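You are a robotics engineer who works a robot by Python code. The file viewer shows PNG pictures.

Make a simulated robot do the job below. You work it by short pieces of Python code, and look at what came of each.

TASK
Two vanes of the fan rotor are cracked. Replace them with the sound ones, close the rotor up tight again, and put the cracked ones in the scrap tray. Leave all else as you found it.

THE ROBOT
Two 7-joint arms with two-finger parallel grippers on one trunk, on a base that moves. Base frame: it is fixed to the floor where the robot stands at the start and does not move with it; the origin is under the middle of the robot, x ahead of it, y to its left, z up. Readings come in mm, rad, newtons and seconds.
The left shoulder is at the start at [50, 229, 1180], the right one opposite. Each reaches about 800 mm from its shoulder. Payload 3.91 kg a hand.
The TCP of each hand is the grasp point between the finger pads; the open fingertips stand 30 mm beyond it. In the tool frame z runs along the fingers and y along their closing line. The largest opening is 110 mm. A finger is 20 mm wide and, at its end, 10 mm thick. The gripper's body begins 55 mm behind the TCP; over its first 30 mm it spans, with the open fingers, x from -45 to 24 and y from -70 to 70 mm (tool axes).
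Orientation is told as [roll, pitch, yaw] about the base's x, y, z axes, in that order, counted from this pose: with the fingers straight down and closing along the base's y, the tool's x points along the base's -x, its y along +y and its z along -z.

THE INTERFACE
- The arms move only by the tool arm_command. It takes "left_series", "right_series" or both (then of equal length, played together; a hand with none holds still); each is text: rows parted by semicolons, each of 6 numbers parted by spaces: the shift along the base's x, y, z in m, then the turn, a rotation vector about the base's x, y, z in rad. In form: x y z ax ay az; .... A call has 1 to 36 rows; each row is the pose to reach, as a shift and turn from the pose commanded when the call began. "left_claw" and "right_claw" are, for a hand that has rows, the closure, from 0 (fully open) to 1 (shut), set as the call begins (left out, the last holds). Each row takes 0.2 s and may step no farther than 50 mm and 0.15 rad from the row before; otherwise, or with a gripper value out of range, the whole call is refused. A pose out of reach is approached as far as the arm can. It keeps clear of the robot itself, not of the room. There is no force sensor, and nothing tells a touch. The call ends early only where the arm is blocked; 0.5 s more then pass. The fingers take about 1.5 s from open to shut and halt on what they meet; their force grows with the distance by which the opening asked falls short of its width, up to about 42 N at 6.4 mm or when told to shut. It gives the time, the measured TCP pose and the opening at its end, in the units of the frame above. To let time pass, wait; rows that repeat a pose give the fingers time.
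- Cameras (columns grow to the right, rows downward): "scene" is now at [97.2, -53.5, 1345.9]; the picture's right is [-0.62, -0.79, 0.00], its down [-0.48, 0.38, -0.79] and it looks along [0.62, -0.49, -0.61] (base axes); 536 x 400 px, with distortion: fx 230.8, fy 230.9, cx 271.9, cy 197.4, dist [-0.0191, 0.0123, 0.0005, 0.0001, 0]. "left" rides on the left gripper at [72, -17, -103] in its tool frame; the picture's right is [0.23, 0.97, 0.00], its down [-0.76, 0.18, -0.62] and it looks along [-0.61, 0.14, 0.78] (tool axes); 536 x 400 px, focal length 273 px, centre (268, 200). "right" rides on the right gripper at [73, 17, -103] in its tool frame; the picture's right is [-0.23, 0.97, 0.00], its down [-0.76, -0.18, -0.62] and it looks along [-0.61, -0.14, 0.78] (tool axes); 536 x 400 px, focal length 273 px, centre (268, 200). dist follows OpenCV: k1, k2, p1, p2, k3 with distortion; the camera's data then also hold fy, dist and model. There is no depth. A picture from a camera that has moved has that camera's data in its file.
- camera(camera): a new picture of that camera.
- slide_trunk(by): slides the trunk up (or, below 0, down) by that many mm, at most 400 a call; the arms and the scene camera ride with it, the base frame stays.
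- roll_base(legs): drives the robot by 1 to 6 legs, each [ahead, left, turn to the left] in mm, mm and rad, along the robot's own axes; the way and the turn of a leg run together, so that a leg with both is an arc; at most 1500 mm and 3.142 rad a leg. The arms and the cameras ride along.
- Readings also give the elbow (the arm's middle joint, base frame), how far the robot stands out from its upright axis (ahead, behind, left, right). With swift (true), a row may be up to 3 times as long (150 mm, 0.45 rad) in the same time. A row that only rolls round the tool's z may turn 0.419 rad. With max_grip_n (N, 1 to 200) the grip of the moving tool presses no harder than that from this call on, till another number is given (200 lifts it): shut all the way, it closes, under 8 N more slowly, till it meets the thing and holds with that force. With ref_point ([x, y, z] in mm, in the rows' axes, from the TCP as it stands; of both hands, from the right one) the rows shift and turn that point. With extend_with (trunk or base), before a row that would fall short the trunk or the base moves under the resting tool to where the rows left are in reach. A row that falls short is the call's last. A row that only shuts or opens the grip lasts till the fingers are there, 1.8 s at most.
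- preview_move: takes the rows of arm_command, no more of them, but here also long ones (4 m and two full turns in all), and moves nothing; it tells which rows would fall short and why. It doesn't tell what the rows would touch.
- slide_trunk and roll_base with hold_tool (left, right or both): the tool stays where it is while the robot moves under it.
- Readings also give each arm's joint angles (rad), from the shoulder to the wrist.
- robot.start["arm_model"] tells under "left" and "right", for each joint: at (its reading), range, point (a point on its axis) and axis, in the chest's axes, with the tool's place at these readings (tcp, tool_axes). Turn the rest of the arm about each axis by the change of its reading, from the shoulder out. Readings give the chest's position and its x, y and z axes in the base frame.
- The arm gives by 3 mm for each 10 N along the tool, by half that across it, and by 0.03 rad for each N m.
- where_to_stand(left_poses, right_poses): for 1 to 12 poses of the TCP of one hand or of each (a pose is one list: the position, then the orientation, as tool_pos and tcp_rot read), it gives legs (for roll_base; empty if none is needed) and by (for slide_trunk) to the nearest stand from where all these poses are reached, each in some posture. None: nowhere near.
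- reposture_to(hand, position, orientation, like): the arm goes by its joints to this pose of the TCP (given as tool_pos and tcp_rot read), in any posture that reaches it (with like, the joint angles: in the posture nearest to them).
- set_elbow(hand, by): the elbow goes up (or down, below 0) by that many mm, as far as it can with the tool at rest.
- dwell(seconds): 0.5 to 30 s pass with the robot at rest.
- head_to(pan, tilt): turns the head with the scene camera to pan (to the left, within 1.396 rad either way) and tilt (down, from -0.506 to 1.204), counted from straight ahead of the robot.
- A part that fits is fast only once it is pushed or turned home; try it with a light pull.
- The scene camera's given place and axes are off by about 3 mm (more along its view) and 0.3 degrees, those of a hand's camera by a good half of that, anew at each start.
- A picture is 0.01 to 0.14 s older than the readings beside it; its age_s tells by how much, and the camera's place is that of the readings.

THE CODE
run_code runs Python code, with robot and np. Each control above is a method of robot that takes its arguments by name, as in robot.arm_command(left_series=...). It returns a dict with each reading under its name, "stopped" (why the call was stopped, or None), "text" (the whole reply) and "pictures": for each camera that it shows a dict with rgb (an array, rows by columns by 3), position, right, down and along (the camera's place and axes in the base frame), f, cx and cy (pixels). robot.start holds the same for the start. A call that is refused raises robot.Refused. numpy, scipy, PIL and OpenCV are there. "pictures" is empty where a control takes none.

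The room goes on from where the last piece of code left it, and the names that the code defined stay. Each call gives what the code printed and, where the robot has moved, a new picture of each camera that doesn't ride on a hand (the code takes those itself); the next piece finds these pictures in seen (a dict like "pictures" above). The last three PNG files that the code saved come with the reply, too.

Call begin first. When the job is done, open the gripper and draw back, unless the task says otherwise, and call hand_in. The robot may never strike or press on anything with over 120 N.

Request:
begin()

```text
The code runs in /workdir/runs/start0.
time_s: 0.0
left_tool_pos: [408.8, -75.2, 1105.1]
left_tcp_rot: [-0.001, -0.001, -0.001]
left_grip_width: 109.9
left_joint angles: [1.932, 0.028, -1.634, 1.442, -1.206, 1.566, -1.74]
left_elbow: [343.8, 218.1, 1290.5]
right_tool_pos: [276.9, -310.7, 1125.5]
right_tcp_rot: [0.001, 0.001, -0.001]
right_grip_width: 110.2
right_joint angles: [-0.105, 1.806, 0.567, 2.335, -1.08, 1.723, -2.258]
right_elbow: [75.2, -528.1, 1260.5]
trunk travel left (down, up): [-400.0, 103.0]
robot x, y, heading: [0.3, -1.5, 0.006]
stands out: [454.0, 295.0, 295.0, 597.0]
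chest position: [0.7, -0.7, 1179.7]
chest axes: [[1.0, 0.0, 0.0], [0.0, 1.0, 0.0], [0.0, 0.0, 1.0]]
head pan, tilt: [-0.668, 0.66]
at 0 s; pictures: scene
```

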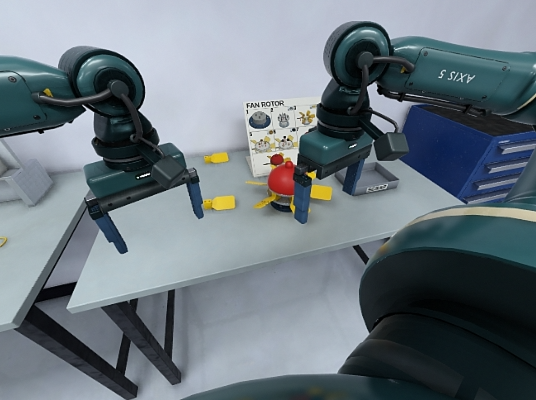

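```python
from PIL import Image
import cv2, os
print(robot.start.keys())
print(robot.start['text'])
print(robot.start['arm_model'])
def save(p,name,s=2):
    im=Image.fromarray(p['rgb']); im=im.resize((im.width*s,im.height*s),Image.LANCZOS); im.save(name)
for c in ['scene','left','right']:
    r=robot.camera(camera=c)
    p=r['pictures'][c]
    print({k:v for k,v in p.items() if k!='rgb'})
    save(p,c+'.png')
print(r.keys())
```

```text
dict_keys(['stopped', 'text', 'time_s', 'left_tool_pos', 'left_tcp_rot', 'left_grip_width', 'left_joint angles', 'left_elbow', 'right_tool_pos', 'right_tcp_rot', 'right_grip_width', 'right_joint angles', 'right_elbow', 'trunk travel left (down, up)', 'robot x, y, heading', 'stands out', 'chest position', 'chest axes', 'head pan, tilt', 'pictures', 'arm_model'])
time_s: 0.0
left_tool_pos: [408.8, -75.2, 1105.1]
left_tcp_rot: [-0.001, -0.001, -0.001]
left_grip_width: 109.9
left_joint angles: [1.932, 0.028, -1.634, 1.442, -1.206, 1.566, -1.74]
left_elbow: [343.8, 218.1, 1290.5]
right_tool_pos: [276.9, -310.7, 1125.5]
right_tcp_rot: [0.001, 0.001, -0.001]
right_grip_width: 110.2
right_joint angles: [-0.105, 1.806, 0.567, 2.335, -1.08, 1.723, -2.258]
right_elbow: [75.2, -528.1, 1260.5]
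trunk travel left (down, up): [-400.0, 103.0]
robot x, y, heading: [0.3, -1.5, 0.006]
stands out: [454.0, 295.0, 295.0, 597.0]
chest position: [0.7, -0.7, 1179.7]
chest axes: [[1.0, 0.0, 0.0], [0.0, 1.0, 0.0], [0.0, 0.0, 1.0]]
head pan, tilt: [-0.668, 0.66]
{'left': {'at': [1.93243, 0.02723, -1.63363, 1.44182, -1.20532, 1.56626, -1.73922], 'range': [[-1.15192, 2.96706], [-0.40143, 2.56563], [-2.56563, 2.56563], [0.03491, 2.51327], [-2.86234, 2.86234], [-2.00713, 2.00713], [-3.00197, 3.00197]], 'point': [[50.0, 164.6, 0.0], [50.0, 229.0, 0.0], [137.0, 231.5, 32.9], [340.8, 217.5, 108.6], [375.3, 126.0, 115.5], [409.5, -75.2, 114.8], [409.5, -75.2, 59.8]], 'axis': [[0.0, -1.0, 0.0], [-0.3538, 0.0, 0.9353], [-0.935, -0.0272, -0.3536], [0.3515, 0.0627, -0.9341], [-0.1675, 0.9859, 0.0031], [0.9859, 0.1675, -0.0004], [0.0002, 0.0014, 1.0]], 'slides': [False, False, False, False, False, False, False], 'tcp': [409.4, -75.4, -75.2], 'tool_axes': [[-1.0, 0.0001, 0.0002], [0.0001, 1.0, -0.0014], [-0.0002, -0.0014, -1.0]]}, 'right': {'at': [-0.10489, 1.80659, 0.56706, 2.33438, -1.08018, 1.72212, -2.25846], 'range': [[-1.15192, 2.96706], [-0.40143, 2.56563], [-2.56563, 2.56563], [0.03491, 2.51327], [-2.86234, 2.86234], [-2.00713, 2.00713], [-3.00197, 3.00197]], 'point': [[50.0, -164.6, 0.0], [50.0, -229.0, 0.0], [52.3, -319.4, 21.6], [75.4, -527.9, 80.6], [148.5, -467.0, 104.4], [276.7, -311.3, 135.2], [276.7, -311.3, 80.2]], 'axis': [[0.0, -1.0, 0.0], [-0.9945, 0.0, 0.1047], [0.0244, -0.9723, 0.2323], [-0.4483, 0.197, 0.8719], [0.6285, 0.763, 0.1508], [-0.7718, 0.6358, -0.0001], [0.0002, 0.0, -1.0]], 'slides': [False, False, False, False, False, False, False], 'tcp': [276.8, -311.3, -54.8], 'tool_axes': [[-1.0, 0.0014, -0.0002], [0.0014, 1.0, 0.0], [0.0002, 0.0, -1.0]]}}
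{'position': array([  97.2,  -53.5, 1345.9]), 'right': array([-0.6191, -0.7853,  0.    ]), 'down': array([-0.4816,  0.3797, -0.7898]), 'along': array([ 0.6203, -0.489 , -0.6133]), 'f': 230.8, 'cx': 271.9, 'cy': 197.4, 'fy': 230.9, 'dist': array([-0.0191,  0.0123,  0.0005,  0.0001,  0.    ]), 'model': 'radial', 'age_s': 0.04}
{'position': array([ 337. ,  -94.3, 1208.6]), 'right': array([-0.2291,  0.9734, -0.0016]), 'down': array([0.7611, 0.1802, 0.6231]), 'along': array([ 0.6069,  0.1415, -0.7822]), 'f': 272.8, 'cx': 268.0, 'cy': 200.0, 'age_s': 0.036}
{'position': array([ 203.3, -295.4, 1227.7]), 'right': array([ 2.293e-01,  9.733e-01, -1.000e-04]), 'down': array([ 0.7602, -0.179 ,  0.6246]), 'along': array([ 0.6079, -0.1433, -0.781 ]), 'f': 272.8, 'cx': 268.0, 'cy': 200.0, 'age_s': 0.027}
dict_keys(['stopped', 'text', 'taken', 'pictures'])
at 0 s; pictures: scene.png, left.png, right.png
```

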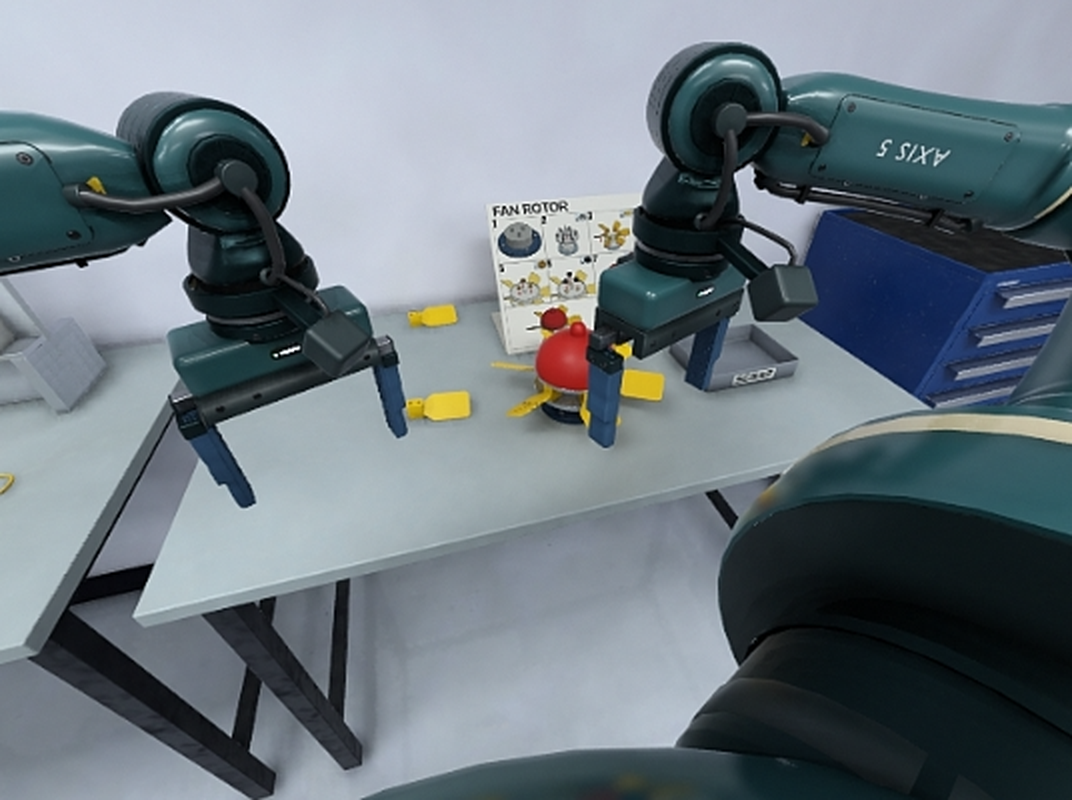

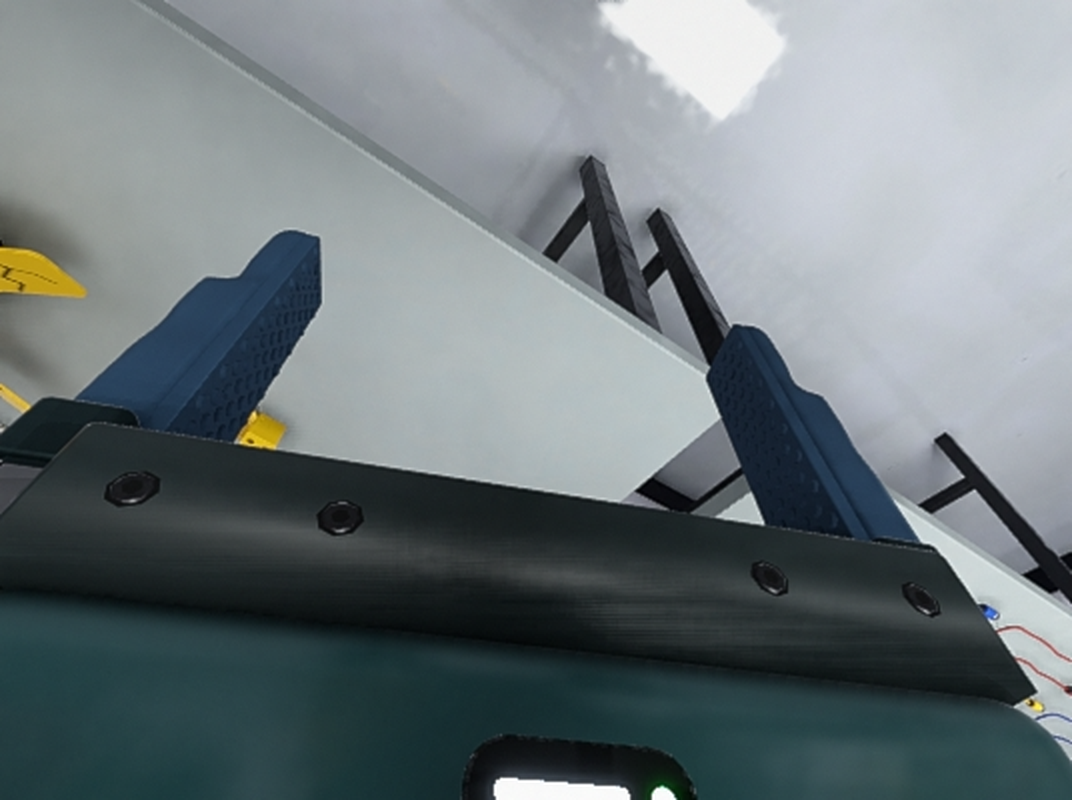

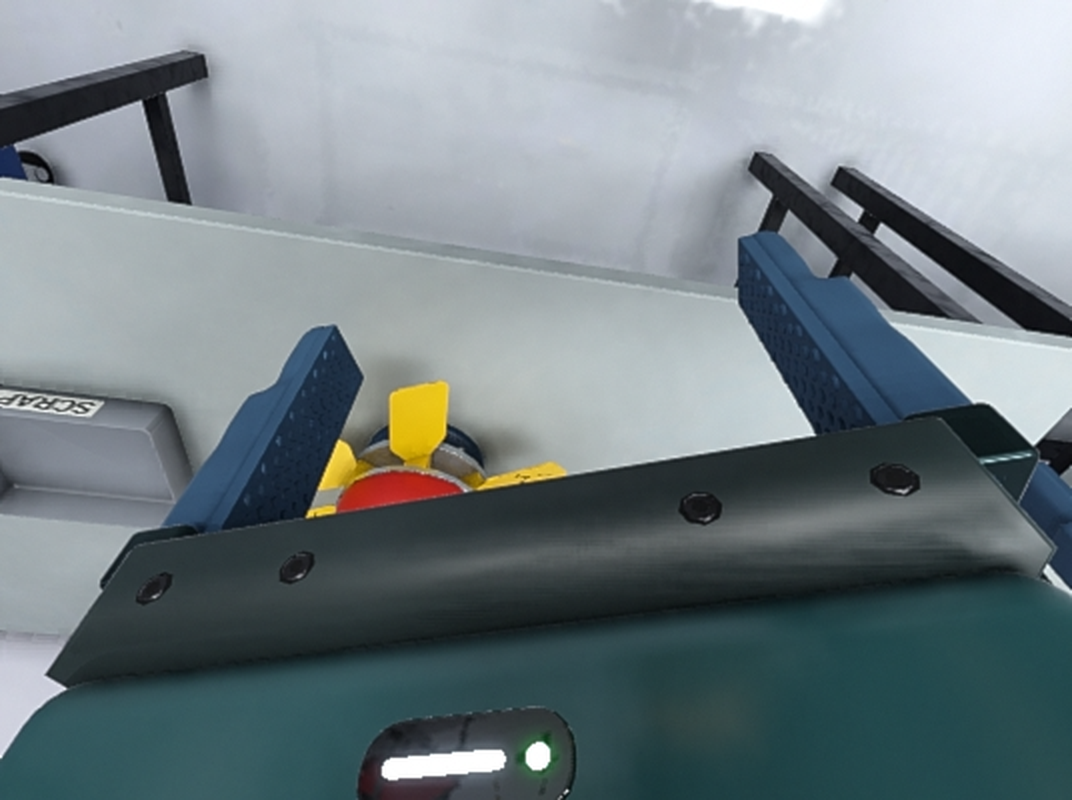

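```python
from scipy.spatial.transform import Rotation as Rot
np.set_printoptions(precision=3,suppress=True,linewidth=150)
P={}
def snap(c,name=None,s=2,show=True):
    p=robot.camera(camera=c)['pictures'][c]
    if name: P[name]=p
    if show: save(p,(name or c)+'.png',s)
    return p
def ray(p,u,v):
    x=(u-p['cx'])/p['f']; y=(v-p['cy'])/p.get('fy',p['f'])
    if 'dist' in p:
        K=np.array([[p['f'],0,p['cx']],[0,p['fy'],p['cy']],[0,0,1]])
        x,y=cv2.undistortPoints(np.array([[[u,v]]],float),K,np.array(p['dist']))[0,0]
    d=p['right']*x+p['down']*y+p['along']
    return np.array(p['position'],float),d/np.linalg.norm(d)
def proj(p,X):
    X=np.atleast_2d(np.array(X,float))-p['position']
    c=np.stack([X@p['right'],X@p['down'],X@p['along']],1)
    if 'dist' in p:
        K=np.array([[p['f'],0,p['cx']],[0,p['fy'],p['cy']],[0,0,1]])
        return cv2.projectPoints(c,np.zeros(3),np.zeros(3),K,np.array(p['dist']))[0][:,0]
    return np.stack([p['cx']+p['f']*c[:,0]/c[:,2],p['cy']+p['f']*c[:,1]/c[:,2]],1)
def onz(p,u,v,z):
    o,d=ray(p,u,v); return o+d*(z-o[2])/d[2]
def tri(*obs):
    A=np.zeros((3,3));b=np.zeros(3);rs=[]
    for p,u,v in obs:
        o,d=ray(p,u,v);M=np.eye(3)-np.outer(d,d);A+=M;b+=M@o;rs.append((o,M))
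    X=np.linalg.solve(A,b)
    return X,[round(float(np.linalg.norm(M@(X-o))),1) for o,M in rs]
for c in ['scene','left','right']: snap(c,c+'0',show=False)
S,L,R=P['scene0'],P['left0'],P['right0']
print('cracked tip',tri((S,254,207.5),(L,43,147),(R,283,236)))
print('tray corner',tri((S,354,187),(R,83,203)))
for z in [740,780,800,820,850]:
    print(z,onz(S,67.5,307,z),onz(S,380,241,z),onz(L,70,0,z),onz(L,352,186,z),onz(R,0,97,z),onz(R,536,174,z))
```

```text
cracked tip (array([ 577.525, -355.913,  867.596]), [2.6, 3.6, 2.6])
tray corner (array([ 355.186, -548.188,  983.301]), [6.4, 6.4])
740 [673.826 186.492 740.   ] [ 286.231 -677.962  740.   ] [ 418.462 -358.197  740.   ] [623.046 154.176 740.   ] [ 249.161 -790.372  740.   ] [644.636 186.096 740.   ]
780 [635.759 170.648 780.   ] [ 273.751 -636.737  780.   ] [ 411.509 -335.67   780.   ] [598.629 132.966 780.   ] [ 245.4   -749.776  780.   ] [608.439 146.605 780.   ]
800 [616.725 162.726 800.   ] [ 267.512 -616.124  800.   ] [ 408.032 -324.407  800.   ] [586.421 122.361 800.   ] [ 243.519 -729.478  800.   ] [590.34 126.86 800.  ]
820 [597.692 154.805 820.   ] [ 261.272 -595.511  820.   ] [ 404.555 -313.144  820.   ] [574.212 111.756 820.   ] [ 241.638 -709.179  820.   ] [572.242 107.114 820.   ]
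850 [569.141 142.922 850.   ] [ 251.913 -564.592  850.   ] [ 399.34  -296.249  850.   ] [555.899  95.848 850.   ] [ 238.817 -678.732  850.   ] [545.094  77.496 850.   ]
at 0 s; pictures: none, as the robot has not moved
```

```python
ims=[]
for i,(pan,tilt) in enumerate([(-1.3,0.5),(0.0,0.6),(1.0,0.6),(-0.6,1.1)]):
    robot.head_to(pan=pan,tilt=tilt)
    ims.append(snap('scene','look%d'%i,show=False)['rgb'])
Image.fromarray(np.vstack([np.hstack(ims[:2]),np.hstack(ims[2:])])).save('look.png')
r=robot.head_to(pan=-0.6,tilt=0.66); print(r['text'])
```

```text
time_s: 8.3
left_tool_pos: [408.8, -75.2, 1105.1]
left_tcp_rot: [-0.001, -0.001, -0.001]
left_grip_width: 109.9
left_joint angles: [1.932, 0.028, -1.634, 1.442, -1.206, 1.566, -1.74]
left_elbow: [341.9, 215.8, 1290.8]
right_tool_pos: [276.9, -310.7, 1125.5]
right_tcp_rot: [0.001, 0.001, -0.001]
right_grip_width: 110.2
right_joint angles: [-0.105, 1.806, 0.567, 2.335, -1.08, 1.723, -2.258]
right_elbow: [75.2, -528.1, 1260.5]
trunk travel left (down, up): [-400.0, 103.0]
robot x, y, heading: [0.3, -1.5, 0.006]
stands out: [454.0, 295.0, 295.0, 597.0]
chest position: [0.7, -0.7, 1179.7]
chest axes: [[1.0, 0.0, 0.0], [0.0, 1.0, 0.0], [0.0, 0.0, 1.0]]
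head pan, tilt: [-0.6, 0.658]
at 8 s; pictures: scene, look.png
```

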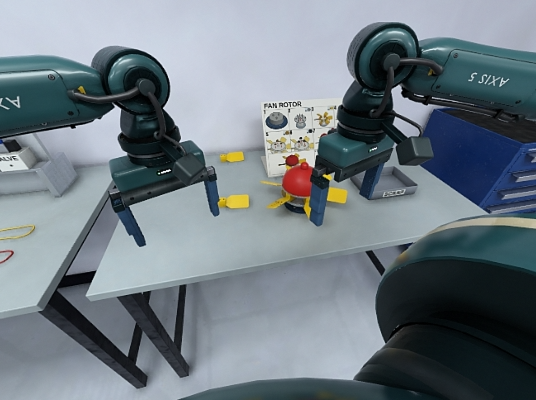

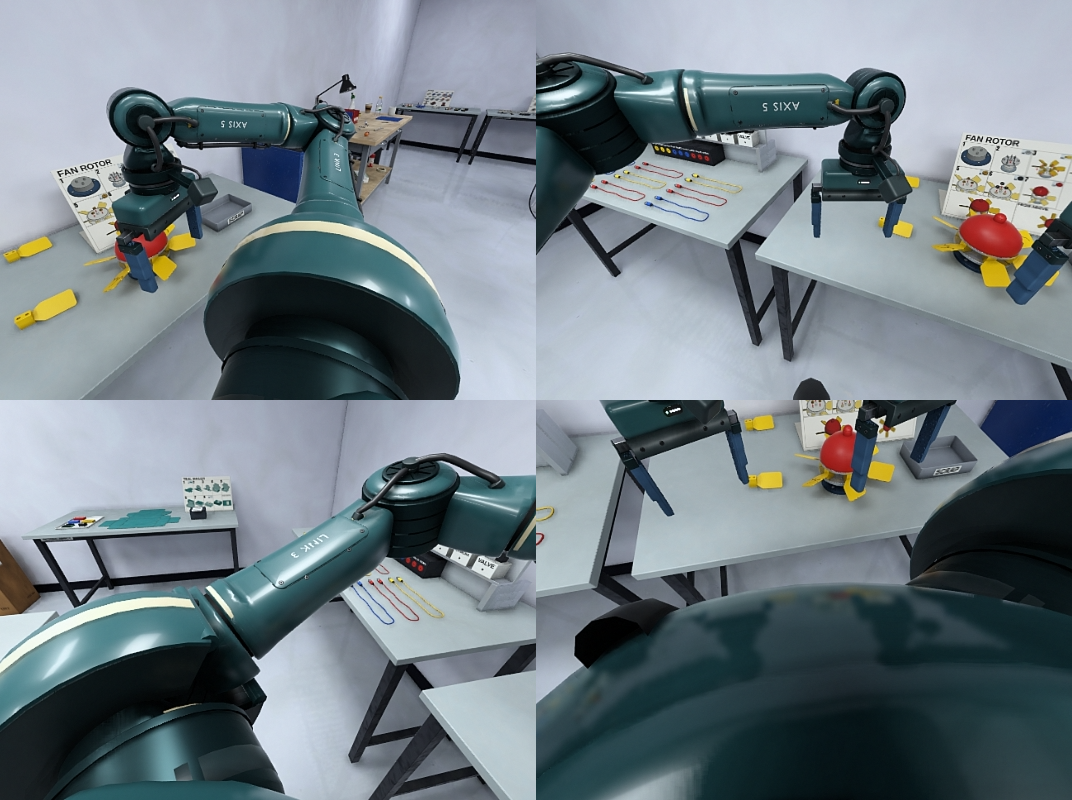

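```python
R0=np.diag([-1.,1.,-1.])
def rpy2R(rpy): return Rot.from_euler('xyz',rpy).as_matrix()@R0
def R2rpy(R): return Rot.from_matrix(R@R0.T).as_euler('xyz')
def Rz(a): return Rot.from_rotvec([0,0,a]).as_matrix()
def Rv(v): return Rot.from_rotvec(v).as_matrix()
ST={}; CMD={}
def upd(r):
    for k,v in r.items():
        if k not in('pictures',): ST[k]=v
    return r
def meas(h): return np.array(ST[h+'_tool_pos'],float),rpy2R(ST[h+'_tcp_rot'])
def sync(*hs):
    for h in hs or ('left','right'): CMD[h]=meas(h)
def stat(h):
    print(h,'pos',ST[h+'_tool_pos'],'rot',ST[h+'_tcp_rot'],'w',ST[h+'_grip_width'],'q',ST[h+'_joint angles'],'elb',ST[h+'_elbow'],'t',ST['time_s'],'stopped:',ST['stopped'])
def rows_for(h,poses):
    p0,Rc=CMD[h]
    return '; '.join(' '.join('%.5f'%x for x in list((p-p0)/1000)+list(Rot.from_matrix(R@Rc.T).as_rotvec())) for p,R in poses)
def interp(p0,Ra,p1,Rb,step=30,astep=0.12):
    rv=Rot.from_matrix(Rb@Ra.T).as_rotvec()
    n=int(max(1,np.ceil(np.linalg.norm(p1-p0)/step),np.ceil(np.linalg.norm(rv)/astep)))
    return [(p0+(p1-p0)*i/n,Rv(rv*i/n)@Ra) for i in range(1,n+1)]
def play(h,poses,claw=None,quiet=False,**kw):
    for i in range(0,len(poses),20 if len(poses)>36 else 36):
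        ch=poses[i:i+(20 if len(poses)>36 else 36)]
        a={h+'_series':rows_for(h,ch)}
        if claw is not None: a[h+'_claw']=claw
        r=upd(robot.arm_command(**a,**kw))
        CMD[h]=(np.array(ch[-1][0],float),ch[-1][1])
        if r['stopped']:
            print('STOPPED',r['text']); sync(h); break
    pm,Rm=meas(h)
    e=pm-CMD[h][0]; ea=Rot.from_matrix(Rm@CMD[h][1].T).as_rotvec()
    if not quiet: stat(h); print('   err',e,ea)
    return r
def go(h,p=None,R=None,claw=None,step=30,astep=0.12,**kw):
    p0,Ra=CMD[h]
    p=p0 if p is None else np.array(p,float); R=Ra if R is None else R
    return play(h,interp(p0,Ra,p,R,step,astep),claw,**kw)
def prev(h,poses):
    return robot.preview_move(**{h+'_series':rows_for(h,poses)})['text']
upd(r); sync()
for z in (780,800): print(onz(S,283,205,z), onz(S,218,202,z), onz(S,216,158,z), onz(S,370,180,z))
r=go('left',[400,200,1130])
print(r['text'])
```

```text
[ 605.897 -508.729  780.   ] [ 776.829 -321.455  780.   ] [1106.375 -483.467  780.   ] [ 498.775 -925.129  780.   ]
[ 587.919 -492.641  800.   ] [ 752.809 -311.985  800.   ] [1070.709 -468.271  800.   ] [ 484.582 -894.324  800.   ]
left pos [401.2, 202.0, 1129.8] rot [-0.003, -0.001, -0.001] w 109.9 q [1.993, 0.873, -1.623, 1.936, -1.216, 1.723, -2.059] elb [245.7, 454.9, 1266.9] t 10.8 stopped: None
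   err [ 1.2  2.  -0.2] [-0.002  0.    -0.   ]
time_s: 10.8
left_tool_pos: [401.2, 202.0, 1129.8]
left_tcp_rot: [-0.003, -0.001, -0.001]
left_grip_width: 109.9
left_joint angles: [1.993, 0.873, -1.623, 1.936, -1.216, 1.723, -2.059]
left_elbow: [245.7, 454.9, 1266.9]
right_tool_pos: [276.9, -310.8, 1125.5]
right_tcp_rot: [0.001, 0.001, -0.001]
right_grip_width: 110.2
right_joint angles: [-0.103, 1.808, 0.569, 2.332, -1.077, 1.723, -2.258]
right_elbow: [74.1, -526.2, 1260.0]
left joints allow a turn about the tool's z of: [0.873, -5.411]
trunk travel left (down, up): [-400.0, 103.0]
robot x, y, heading: [0.3, -1.5, 0.006]
stands out: [447.0, 295.0, 515.0, 597.0]
chest position: [0.9, 0.8, 1177.9]
chest axes: [[1.0, 0.0, 0.0], [0.0, 1.0, 0.0001], [0.0, -0.0001, 1.0]]
head pan, tilt: [-0.6, 0.658]
at 11 s; pictures: scene
```

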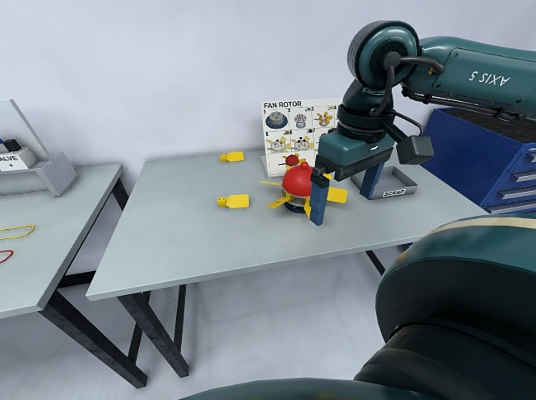

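```python
snap('scene','s1',3)
r=upd(robot.roll_base(legs=[[0,0,-0.41],[60,-180,0]])); sync(); print(r['text'])
r=upd(robot.head_to(pan=0,tilt=0.66))
snap('scene','s2',3)
```

```text
time_s: 14.5
left_tool_pos: [429.2, -166.2, 1129.7]
left_tcp_rot: [-0.003, -0.001, -0.411]
left_grip_width: 109.9
left_joint angles: [1.993, 0.871, -1.625, 1.936, -1.216, 1.723, -2.056]
left_elbow: [388.1, 127.4, 1268.4]
right_tool_pos: [110.1, -586.3, 1125.7]
right_tcp_rot: [-0.002, 0.002, -0.412]
right_grip_width: 110.2
right_joint angles: [-0.103, 1.808, 0.569, 2.332, -1.077, 1.723, -2.258]
right_elbow: [-158.3, -700.7, 1258.3]
trunk travel left (down, up): [-399.0, 104.0]
robot x, y, heading: [-16.8, -188.1, -0.408]
stands out: [447.0, 295.0, 514.0, 597.0]
chest position: [-18.9, -189.9, 1179.9]
chest axes: [[0.9166, -0.3998, 0.0], [0.3998, 0.9166, 0.0002], [-0.0001, -0.0002, 1.0]]
head pan, tilt: [-0.6, 0.658]
at 16 s; pictures: scene, s1.png, s2.png
```

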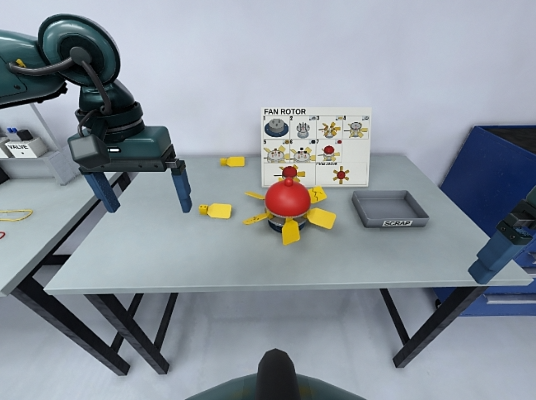

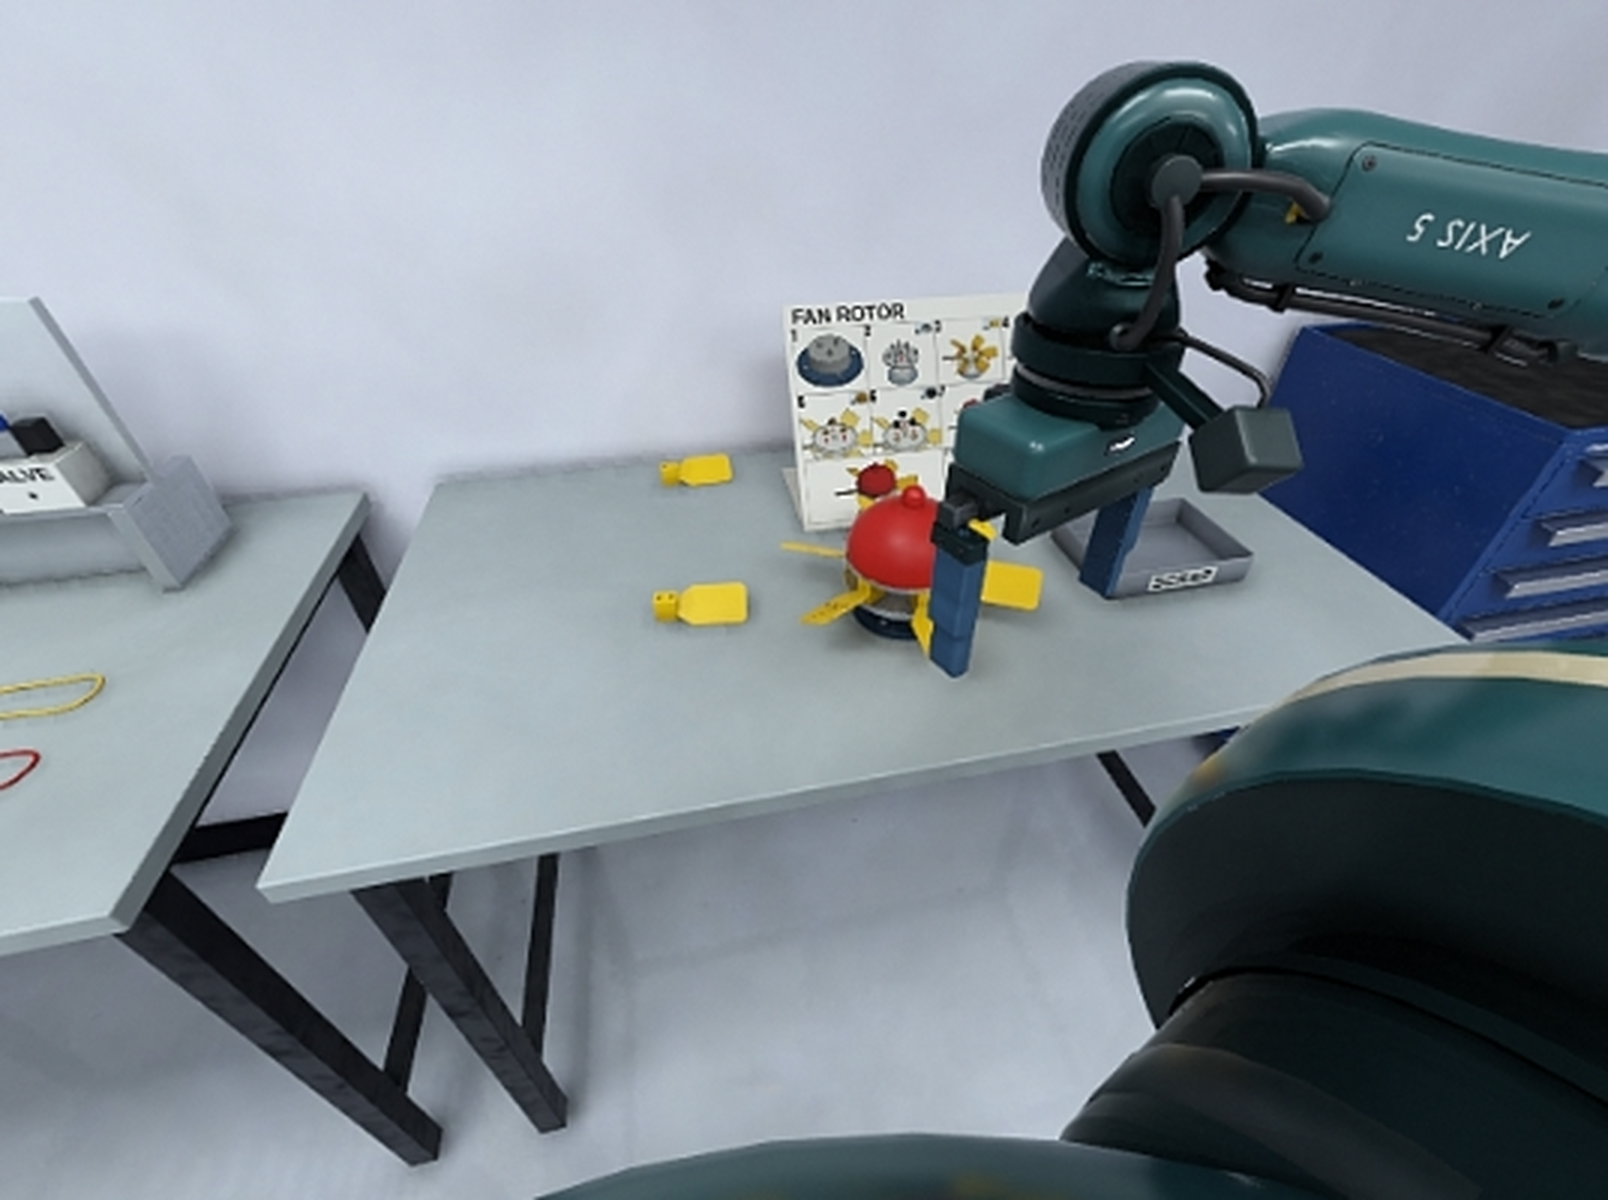

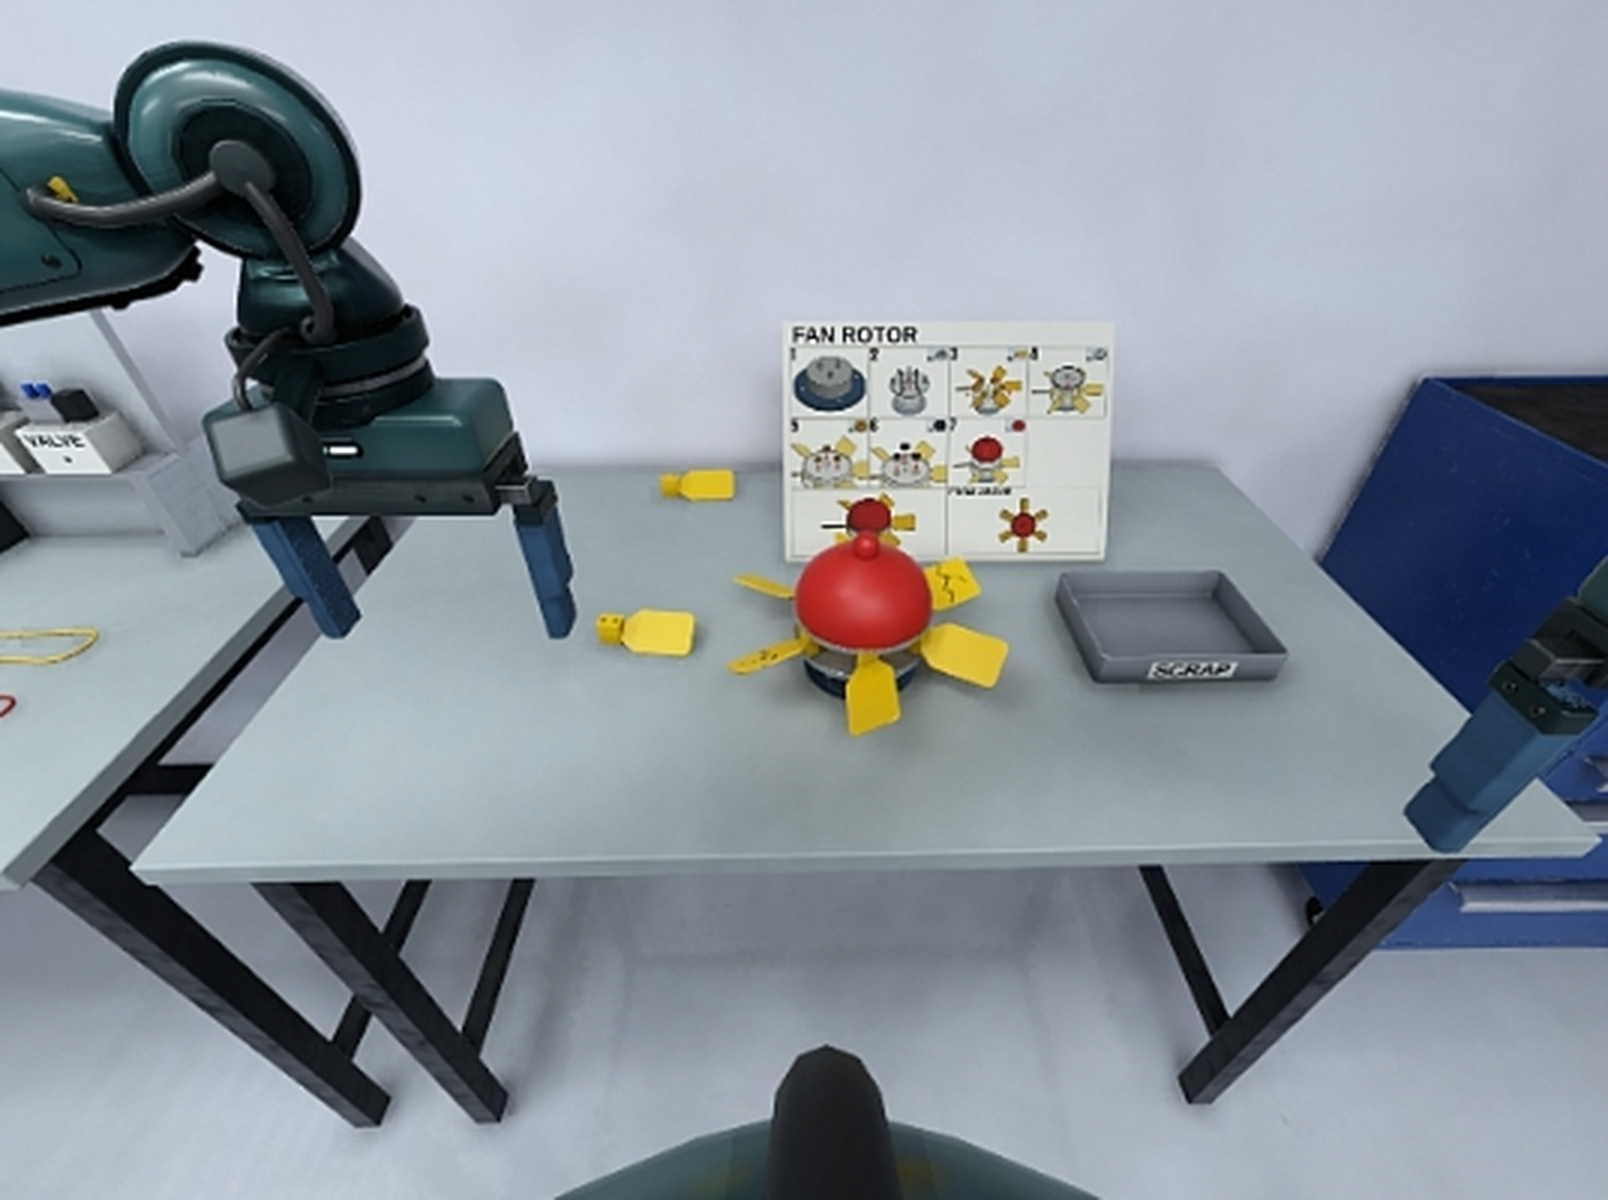

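```python
TH=-0.40
RT=Rz(TH)
def W(p): return RT@np.array(p,float)
def T(p): return RT.T@np.array(p,float)
A,B=P['s1'],P['s2']
def t3(n,a,b):
    X,e=tri((A,a[0]/3-.33,a[1]/3-.33),(B,b[0]/3-.33,b[1]/3-.33)); print(n,T(X),e); return X
t3('corner',(257,886),(131,869))
t3('knob',(914,496),(866,543))
t3('sp1 root',(664,602),(609,625))
t3('sp1 tip',(746,602),(694,634))
t3('sp2 root',(668,470),(668,484))
t3('card TL',(783,307),(782,322))
t3('card BL',(806,531),(785,561))
t3('tray FR',(1253,555),(1287,654))
t3('tray BR',(1183,498),(1221,572))
t3('vane tip',(802,620),(729,669))
t3('vane tip',(782,545),(734,579))
t3('far corner',(438,482),(445,470))
for u,v in [(131,869),(1600,838),(1216,466)]: print(T(onz(B,u/3,v/3,800)))
print(T([-16.8,-188.1,0]))
```

```text
corner [488.12  376.686 820.437] [0.6, 0.6]
knob [ 728.115 -236.909  974.583] [1.0, 1.0]
sp1 root [765.985  43.044 843.029] [0.2, 0.2]
sp1 tip [761.704 -51.636 831.95 ] [0.2, 0.2]
sp2 root [1084.944   27.496  847.317] [1.6, 1.6]
card TL [1045.986 -150.214 1088.963] [0.8, 0.8]
card BL [ 900.547 -150.636  833.08 ] [0.9, 0.9]
tray FR [ 692.172 -674.536  860.697] [0.9, 0.9]
tray BR [ 833.084 -672.492  862.414] [0.4, 0.4]
vane tip [ 663.976 -102.554  873.67 ] [1.5, 1.5]
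vane tip [778.973 -99.843 895.714] [0.3, 0.3]
far corner [1096.59   357.331  862.05 ] [2.8, 2.8]
[498.773 396.342 800.   ]
[ 515.545 -879.707  800.   ]
[1219.131 -872.854  800.   ]
[  57.776 -179.794    0.   ]
at 16 s; pictures: none, as the robot has not moved
```

```python
r=upd(robot.roll_base(legs=[[115,0,0.008]])); sync(); print(r['text'])
def RTool(yaw=0,pitch=0,roll=0):
    # table frame; pitch>0 tilts fingers forward (along the yawed x)
    return RT@Rz(yaw)@Rv([0,-pitch,0])@Rv([roll,0,0])@R0
print(T(CMD['right'][0]),T(CMD['left'][0]))
print(prev('right',[(W([600,-400,1150]),RTool(0,0.3)),(W([850,-340,1120]),RTool(0,0.7)),(W([930,-340,1090]),RTool(0,0.7)),(W([930,-220,1090]),RTool(0,0.7))]))
```

```text
time_s: 17.4
left_tool_pos: [535.5, -211.5, 1129.6]
left_tcp_rot: [-0.002, 0.0, -0.408]
left_grip_width: 109.9
left_joint angles: [1.993, 0.869, -1.625, 1.936, -1.216, 1.723, -2.056]
left_elbow: [492.3, 83.7, 1266.1]
right_tool_pos: [219.2, -631.7, 1124.9]
right_tcp_rot: [0.002, 0.001, -0.405]
right_grip_width: 110.2
right_joint angles: [-0.103, 1.808, 0.569, 2.332, -1.077, 1.723, -2.258]
right_elbow: [-51.5, -751.5, 1257.6]
trunk travel left (down, up): [-399.0, 104.0]
robot x, y, heading: [87.7, -238.1, -0.41]
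stands out: [447.0, 295.0, 514.0, 597.0]
chest position: [88.7, -236.2, 1178.9]
chest axes: [[0.9187, -0.395, -0.0006], [0.395, 0.9187, 0.0], [0.0005, -0.0002, 1.0]]
head pan, tilt: [0.0, 0.658]
[ 447.892 -496.474 1124.9  ] [ 575.59    13.729 1129.6  ]
right hand would fall short: row 2, 3, 4 (row 2: joint 1, 2 at its end (1 is at the shoulder); short by 63.0 mm and 0.105 rad; no clear posture reaches the last pose from here; it does with the base 100.0 mm ahead and 0.0 to the left; it does with the tool turned by [0.122, -0.454, 0.244] rad about the base axes; with extend_with the robot looks for a place from which the rows are in reach)
at 17 s; pictures: scene
```

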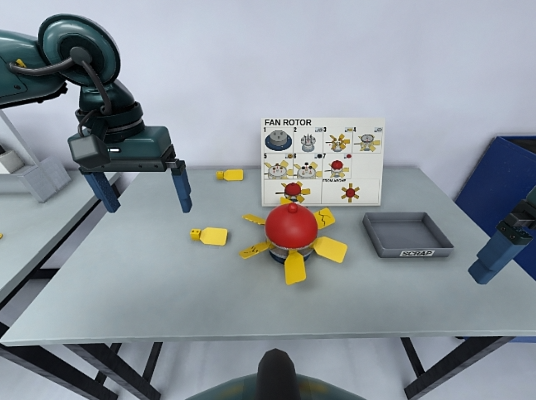

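```python
AM=robot.start['arm_model']
def fk(h,q,full=False):
    m=AM[h]; R=np.eye(3); t=np.zeros(3); pts=[]
    for i in range(7):
        ax=np.array(m['axis'][i]);ax=ax/np.linalg.norm(ax); pt=np.array(m['point'][i])
        pts.append(R@pt+t)
        Ri=Rv(ax*(q[i]-m['at'][i])); t=t+R@(pt-Ri@pt); R=R@Ri
    p=R@np.array(m['tcp'])+t; Rt=R@np.array(m['tool_axes']).T
    return (p,Rt,pts) if full else (p,Rt)
def chest(): return np.array(ST['chest position']),np.array(ST['chest axes']).T
for h in ('left','right'):
    p,Rt=fk(h,ST[h+'_joint angles']); c,Rc=chest()
    print(Rc@p+c,ST[h+'_tool_pos'],R2rpy(Rc@Rt),ST[h+'_tcp_rot'])
    print(Rc.T@p+c)
print(prev('left',[(W([600,14,1130]),RTool(0,-0.9))]))
```

```text
[ 535.662 -210.757 1128.097] [535.5, -211.5, 1129.6] [-0.001  0.003 -0.407] [-0.002, 0.0, -0.408]
[ 377.782  105.697 1128.497]
[ 220.204 -631.558 1125.228] [219.2, -631.7, 1124.9] [ 0.001 -0.001 -0.409] [0.002, 0.001, -0.405]
[ 466.159 -412.74  1125.595]
every row is in reach
at 17 s; pictures: scene
```

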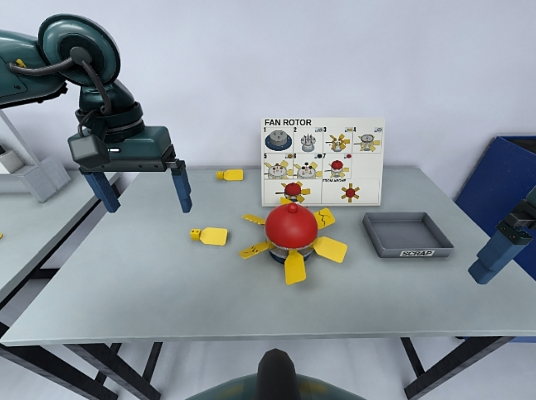

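```python
go('left',W([600,14,1130]),RTool(0.5,-0.95))
p=snap('left','self1')
```

```text
left pos [557.6, -219.6, 1127.9] rot [-0.002, 0.951, 0.097] w 109.9 q [1.74, 0.709, -1.667, 1.265, -0.552, 2.012, -1.845] elb [527.1, 33.3, 1221.6] t 19.7 stopped: None
   err [-0.488  1.156 -2.1  ] [-0.001  0.001 -0.001]
at 20 s; pictures: scene, self1.png
```

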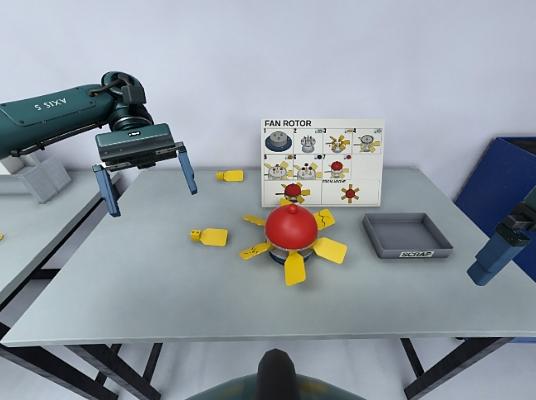

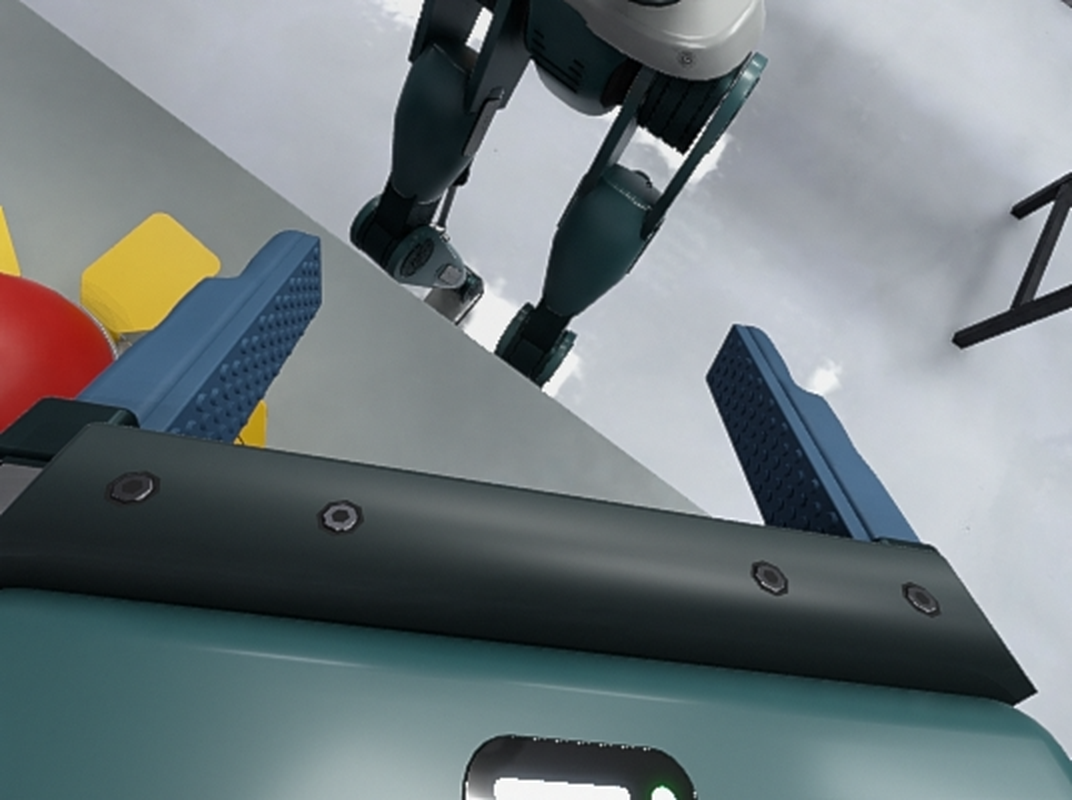

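```python
print(prev('left',[(W([560,60,1100]),RTool(0.6,-1.25))]))
go('left',W([560,60,1100]),RTool(0.6,-1.25))
p=snap('left','self2')
```

```text
every row is in reach
left pos [539.4, -160.8, 1100.8] rot [0.005, 1.25, 0.209] w 109.9 q [1.66, 0.909, -1.785, 1.365, -0.34, 2.007, -1.88] elb [503.7, 87.9, 1196.3] t 20.7 stopped: None
   err [0.241 2.011 0.8  ] [0.002 0.    0.004]
at 21 s; pictures: scene, self2.png
```

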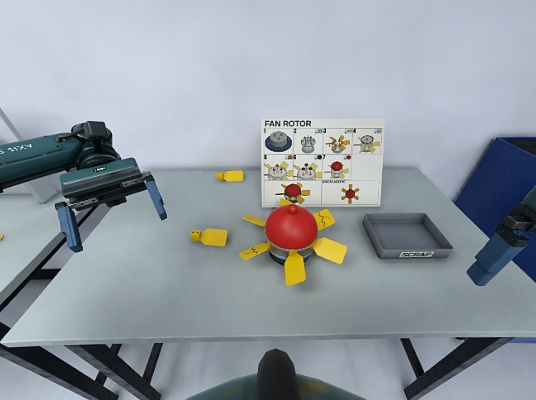

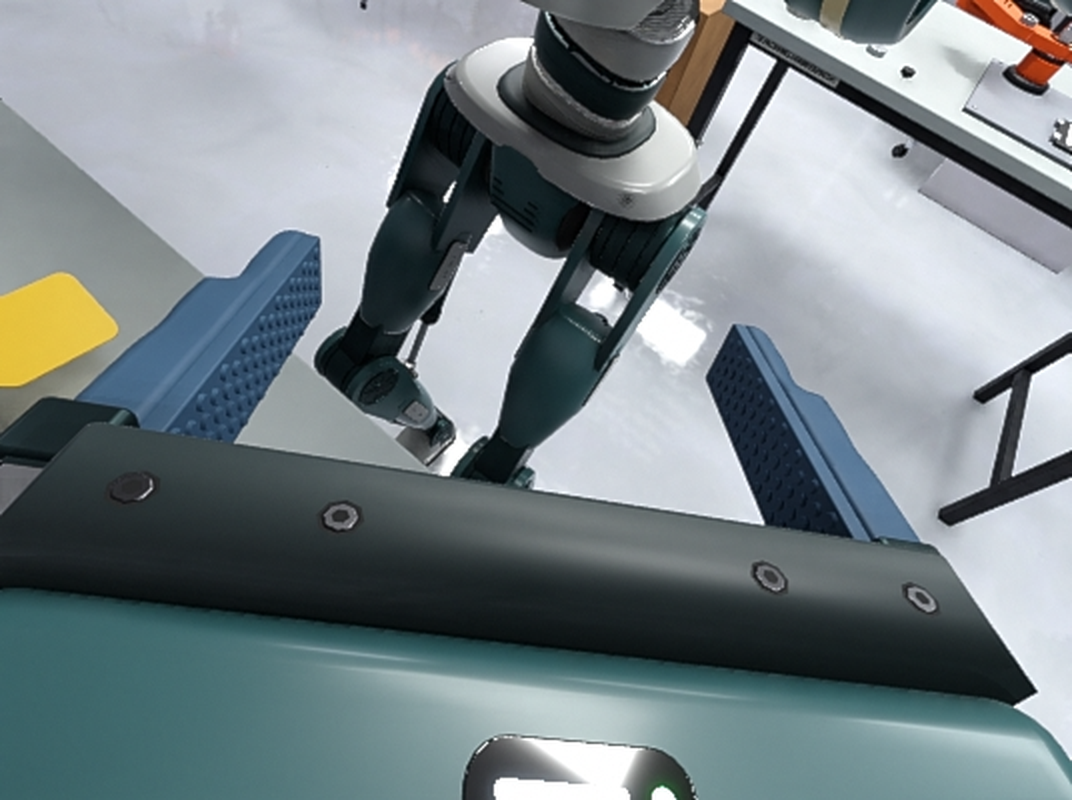

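```python
X,e=tri((P['self1'],685/2,58/2),(P['self2'],626/2,200/2)); print(T(X),e)
X,e=tri((P['self1'],360/2,235/2),(P['self2'],320/2,362/2)); print(T(X),e)
print(T(ST['chest position']))
go('left',W([560,60,1130]),RTool(0,0))
```

```text
[178.042 -69.371 882.452] [1.2, 1.2]
[ 360.248 -347.798  494.181] [3.1, 3.1]
[ 173.477 -184.076 1182.9  ]
left pos [537.6, -162.8, 1129.6] rot [-0.003, 0.002, -0.402] w 109.9 q [2.019, 1.021, -1.632, 1.998, -1.22, 1.763, -2.133] elb [475.2, 125.4, 1253.1] t 23.5 stopped: None
   err [-1.559  0.011 -0.4  ] [-0.002  0.003 -0.002]
at 23 s; pictures: scene
```

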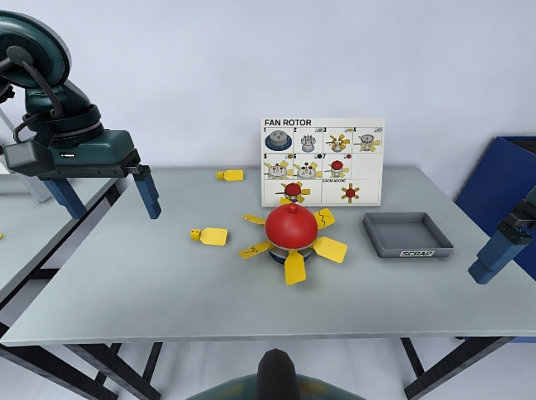

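```python
r=upd(robot.roll_base(legs=[[110,0,0.008]])); sync(); print(r['text'])
print(T(CMD['right'][0]),T(CMD['left'][0]),T(ST['chest position']))
print(prev('right',[(W([650,-430,1130]),RTool(0,0.3)),(W([850,-400,1100]),RTool(0,0.7)),(W([930,-400,1070]),RTool(0,0.7)),(W([930,-220,1070]),RTool(0,0.7))]))
```

```text
time_s: 24.5
left_tool_pos: [643.9, -204.4, 1128.4]
left_tcp_rot: [0.001, 0.009, -0.391]
left_grip_width: 109.9
left_joint angles: [2.018, 1.021, -1.632, 1.997, -1.218, 1.765, -2.131]
left_elbow: [576.7, 79.1, 1254.3]
right_tool_pos: [328.6, -676.6, 1125.2]
right_tcp_rot: [-0.001, 0.006, -0.399]
right_grip_width: 110.2
right_joint angles: [-0.105, 1.81, 0.569, 2.332, -1.077, 1.723, -2.26]
right_elbow: [56.4, -794.8, 1263.8]
trunk travel left (down, up): [-399.0, 104.0]
robot x, y, heading: [189.8, -278.6, -0.399]
stands out: [437.0, 295.0, 545.0, 597.0]
chest position: [195.4, -280.9, 1178.6]
chest axes: [[0.9217, -0.3879, -0.0039], [0.3879, 0.9217, 0.0], [0.0036, -0.0015, 1.0]]
head pan, tilt: [0.0, 0.66]
[ 566.141 -495.227 1125.2  ] [ 672.668   62.482 1128.4  ] [ 289.363 -182.634 1178.6  ]
right hand would fall short: row 4 (row 4: joint 1, 2 at its end (1 is at the shoulder); short by 147.0 mm and 0.0 rad; another posture of the arm reaches the last pose; with extend_with the robot looks for a place from which the rows are in reach)
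at 24 s; pictures: scene
```

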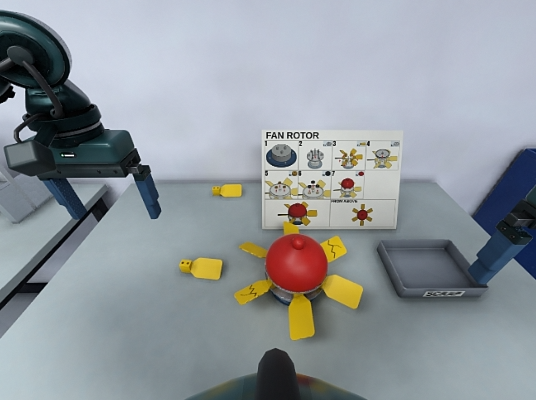

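```python
from scipy.optimize import least_squares
def ik(h,p,R,q0,w=0.02,cpos=None):
    c,Rc=chest()
    if cpos is not None: c=np.array(cpos)
    pl=Rc.T@(np.array(p)-c); Rl=Rc.T@R
    rng=np.array(AM[h]['range']); q0=np.clip(np.array(q0,float),rng[:,0]+.03,rng[:,1]-.03)
    def f(q):
        a,b=fk(h,q); return np.r_[(a-pl)/10,Rot.from_matrix(b@Rl.T).as_rotvec()*30,w*(q-q0)]
    s=least_squares(f,q0,bounds=(rng[:,0]+.02,rng[:,1]-.02),max_nfev=60)
    a,b,pts=fk(h,s.x,True)
    return s.x,np.linalg.norm(a-pl),np.linalg.norm(Rot.from_matrix(b@Rl.T).as_rotvec()),T(Rc@pts[3]+c)
rs=np.random.RandomState(0)
for i in range(10):
    q0=[1.6,0.8,rs.uniform(-2,2),1.8,rs.uniform(-2,2),rs.uniform(-1.8,1.8),rs.uniform(-2,2)]
    print(ik('right',W([650,-450,1130]),RTool(0,0.0),q0))
```

```text
(array([ 1.761, -0.381,  1.313,  1.814,  1.301,  1.987,  1.648]), np.float64(122.6003408161335), np.float64(0.14718423948844317), array([ 628.411, -313.565, 1237.995]))
(array([-0.288,  2.315,  0.497,  2.081,  2.247, -1.324,  0.724]), np.float64(0.0005325709697003699), np.float64(1.9464326112732816e-06), array([ 419.267, -632.939, 1381.247]))
(array([ 1.761, -0.381,  1.313,  1.814,  1.301,  1.987,  1.648]), np.float64(122.60029366756191), np.float64(0.1471846760944854), array([ 628.411, -313.565, 1237.995]))
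(array([ 1.615,  1.088, -1.113,  2.081,  1.845, -1.987,  1.057]), np.float64(0.00045458387810800666), np.float64(1.956834381372545e-06), array([ 499.33 , -677.593, 1193.719]))
(array([ 2.441,  1.076, -2.089,  2.081,  2.031, -1.622,  0.914]), np.float64(0.000435782635208078), np.float64(6.669797650111453e-07), array([ 452.947, -675.91 , 1295.786]))
(array([ 2.789, -0.381,  2.546,  2.025,  0.621,  1.141,  2.331]), np.float64(31.431128759695977), np.float64(0.0657499793693138), array([ 456.733, -306.345, 1446.224]))
(array([ 1.829,  1.121, -1.367,  2.081,  1.891, -1.887,  1.025]), np.float64(0.002258900793049849), np.float64(1.162767938121373e-05), array([ 486.502, -682.034, 1220.609]))
(array([ 1.615,  1.088, -1.113,  2.081,  1.845, -1.987,  1.057]), np.float64(0.0004761240495303234), np.float64(1.7090605400879534e-06), array([ 499.33 , -677.593, 1193.719]))
(array([ 1.615,  1.088, -1.113,  2.081,  1.845, -1.987,  1.057]), np.float64(0.00037658191771102454), np.float64(1.3010219152923548e-06), array([ 499.33 , -677.593, 1193.719]))
(array([ 1.761, -0.381,  1.313,  1.814,  1.301,  1.987,  1.648]), np.float64(122.59995804976481), np.float64(0.14718778116814643), array([ 628.411, -313.565, 1237.997]))
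at 24 s; pictures: none, as the robot has not moved
```

```python
def repost(h,p,R,like):
    r=upd(robot.reposture_to(hand=h,position=[float(x) for x in p],orientation=[float(x) for x in R2rpy(R)],like=[float(x) for x in like])); CMD[h]=(np.array(p,float),R); stat(h); return r
q=ik('right',W([600,-470,1150]),RTool(0,0.0),[2.0,1.1,-1.6,2.08,-1.2,1.8,-2.1]); print(q)
repost('right',W([600,-470,1150]),RTool(0,0),q[0])
print(prev('right',[(W([650,-430,1130]),RTool(0,0.3)),(W([850,-400,1100]),RTool(0,0.7)),(W([930,-400,1070]),RTool(0,0.7)),(W([930,-220,1070]),RTool(0,0.7))]))
```

```text
(array([ 2.093,  1.262, -1.529,  2.202, -1.11 ,  1.898, -2.119]), np.float64(4.682818722903807e-05), np.float64(4.131294077790599e-08), array([ 438.037, -700.683, 1235.163]))
right pos [370.1, -665.3, 1150.4] rot [0.004, 0.0, -0.399] w 110.2 q [2.112, 1.258, -1.573, 2.197, -1.119, 1.876, -2.133] elb [126.0, -814.0, 1241.2] t 29.1 stopped: None
every row is in reach
at 29 s; pictures: scene
```

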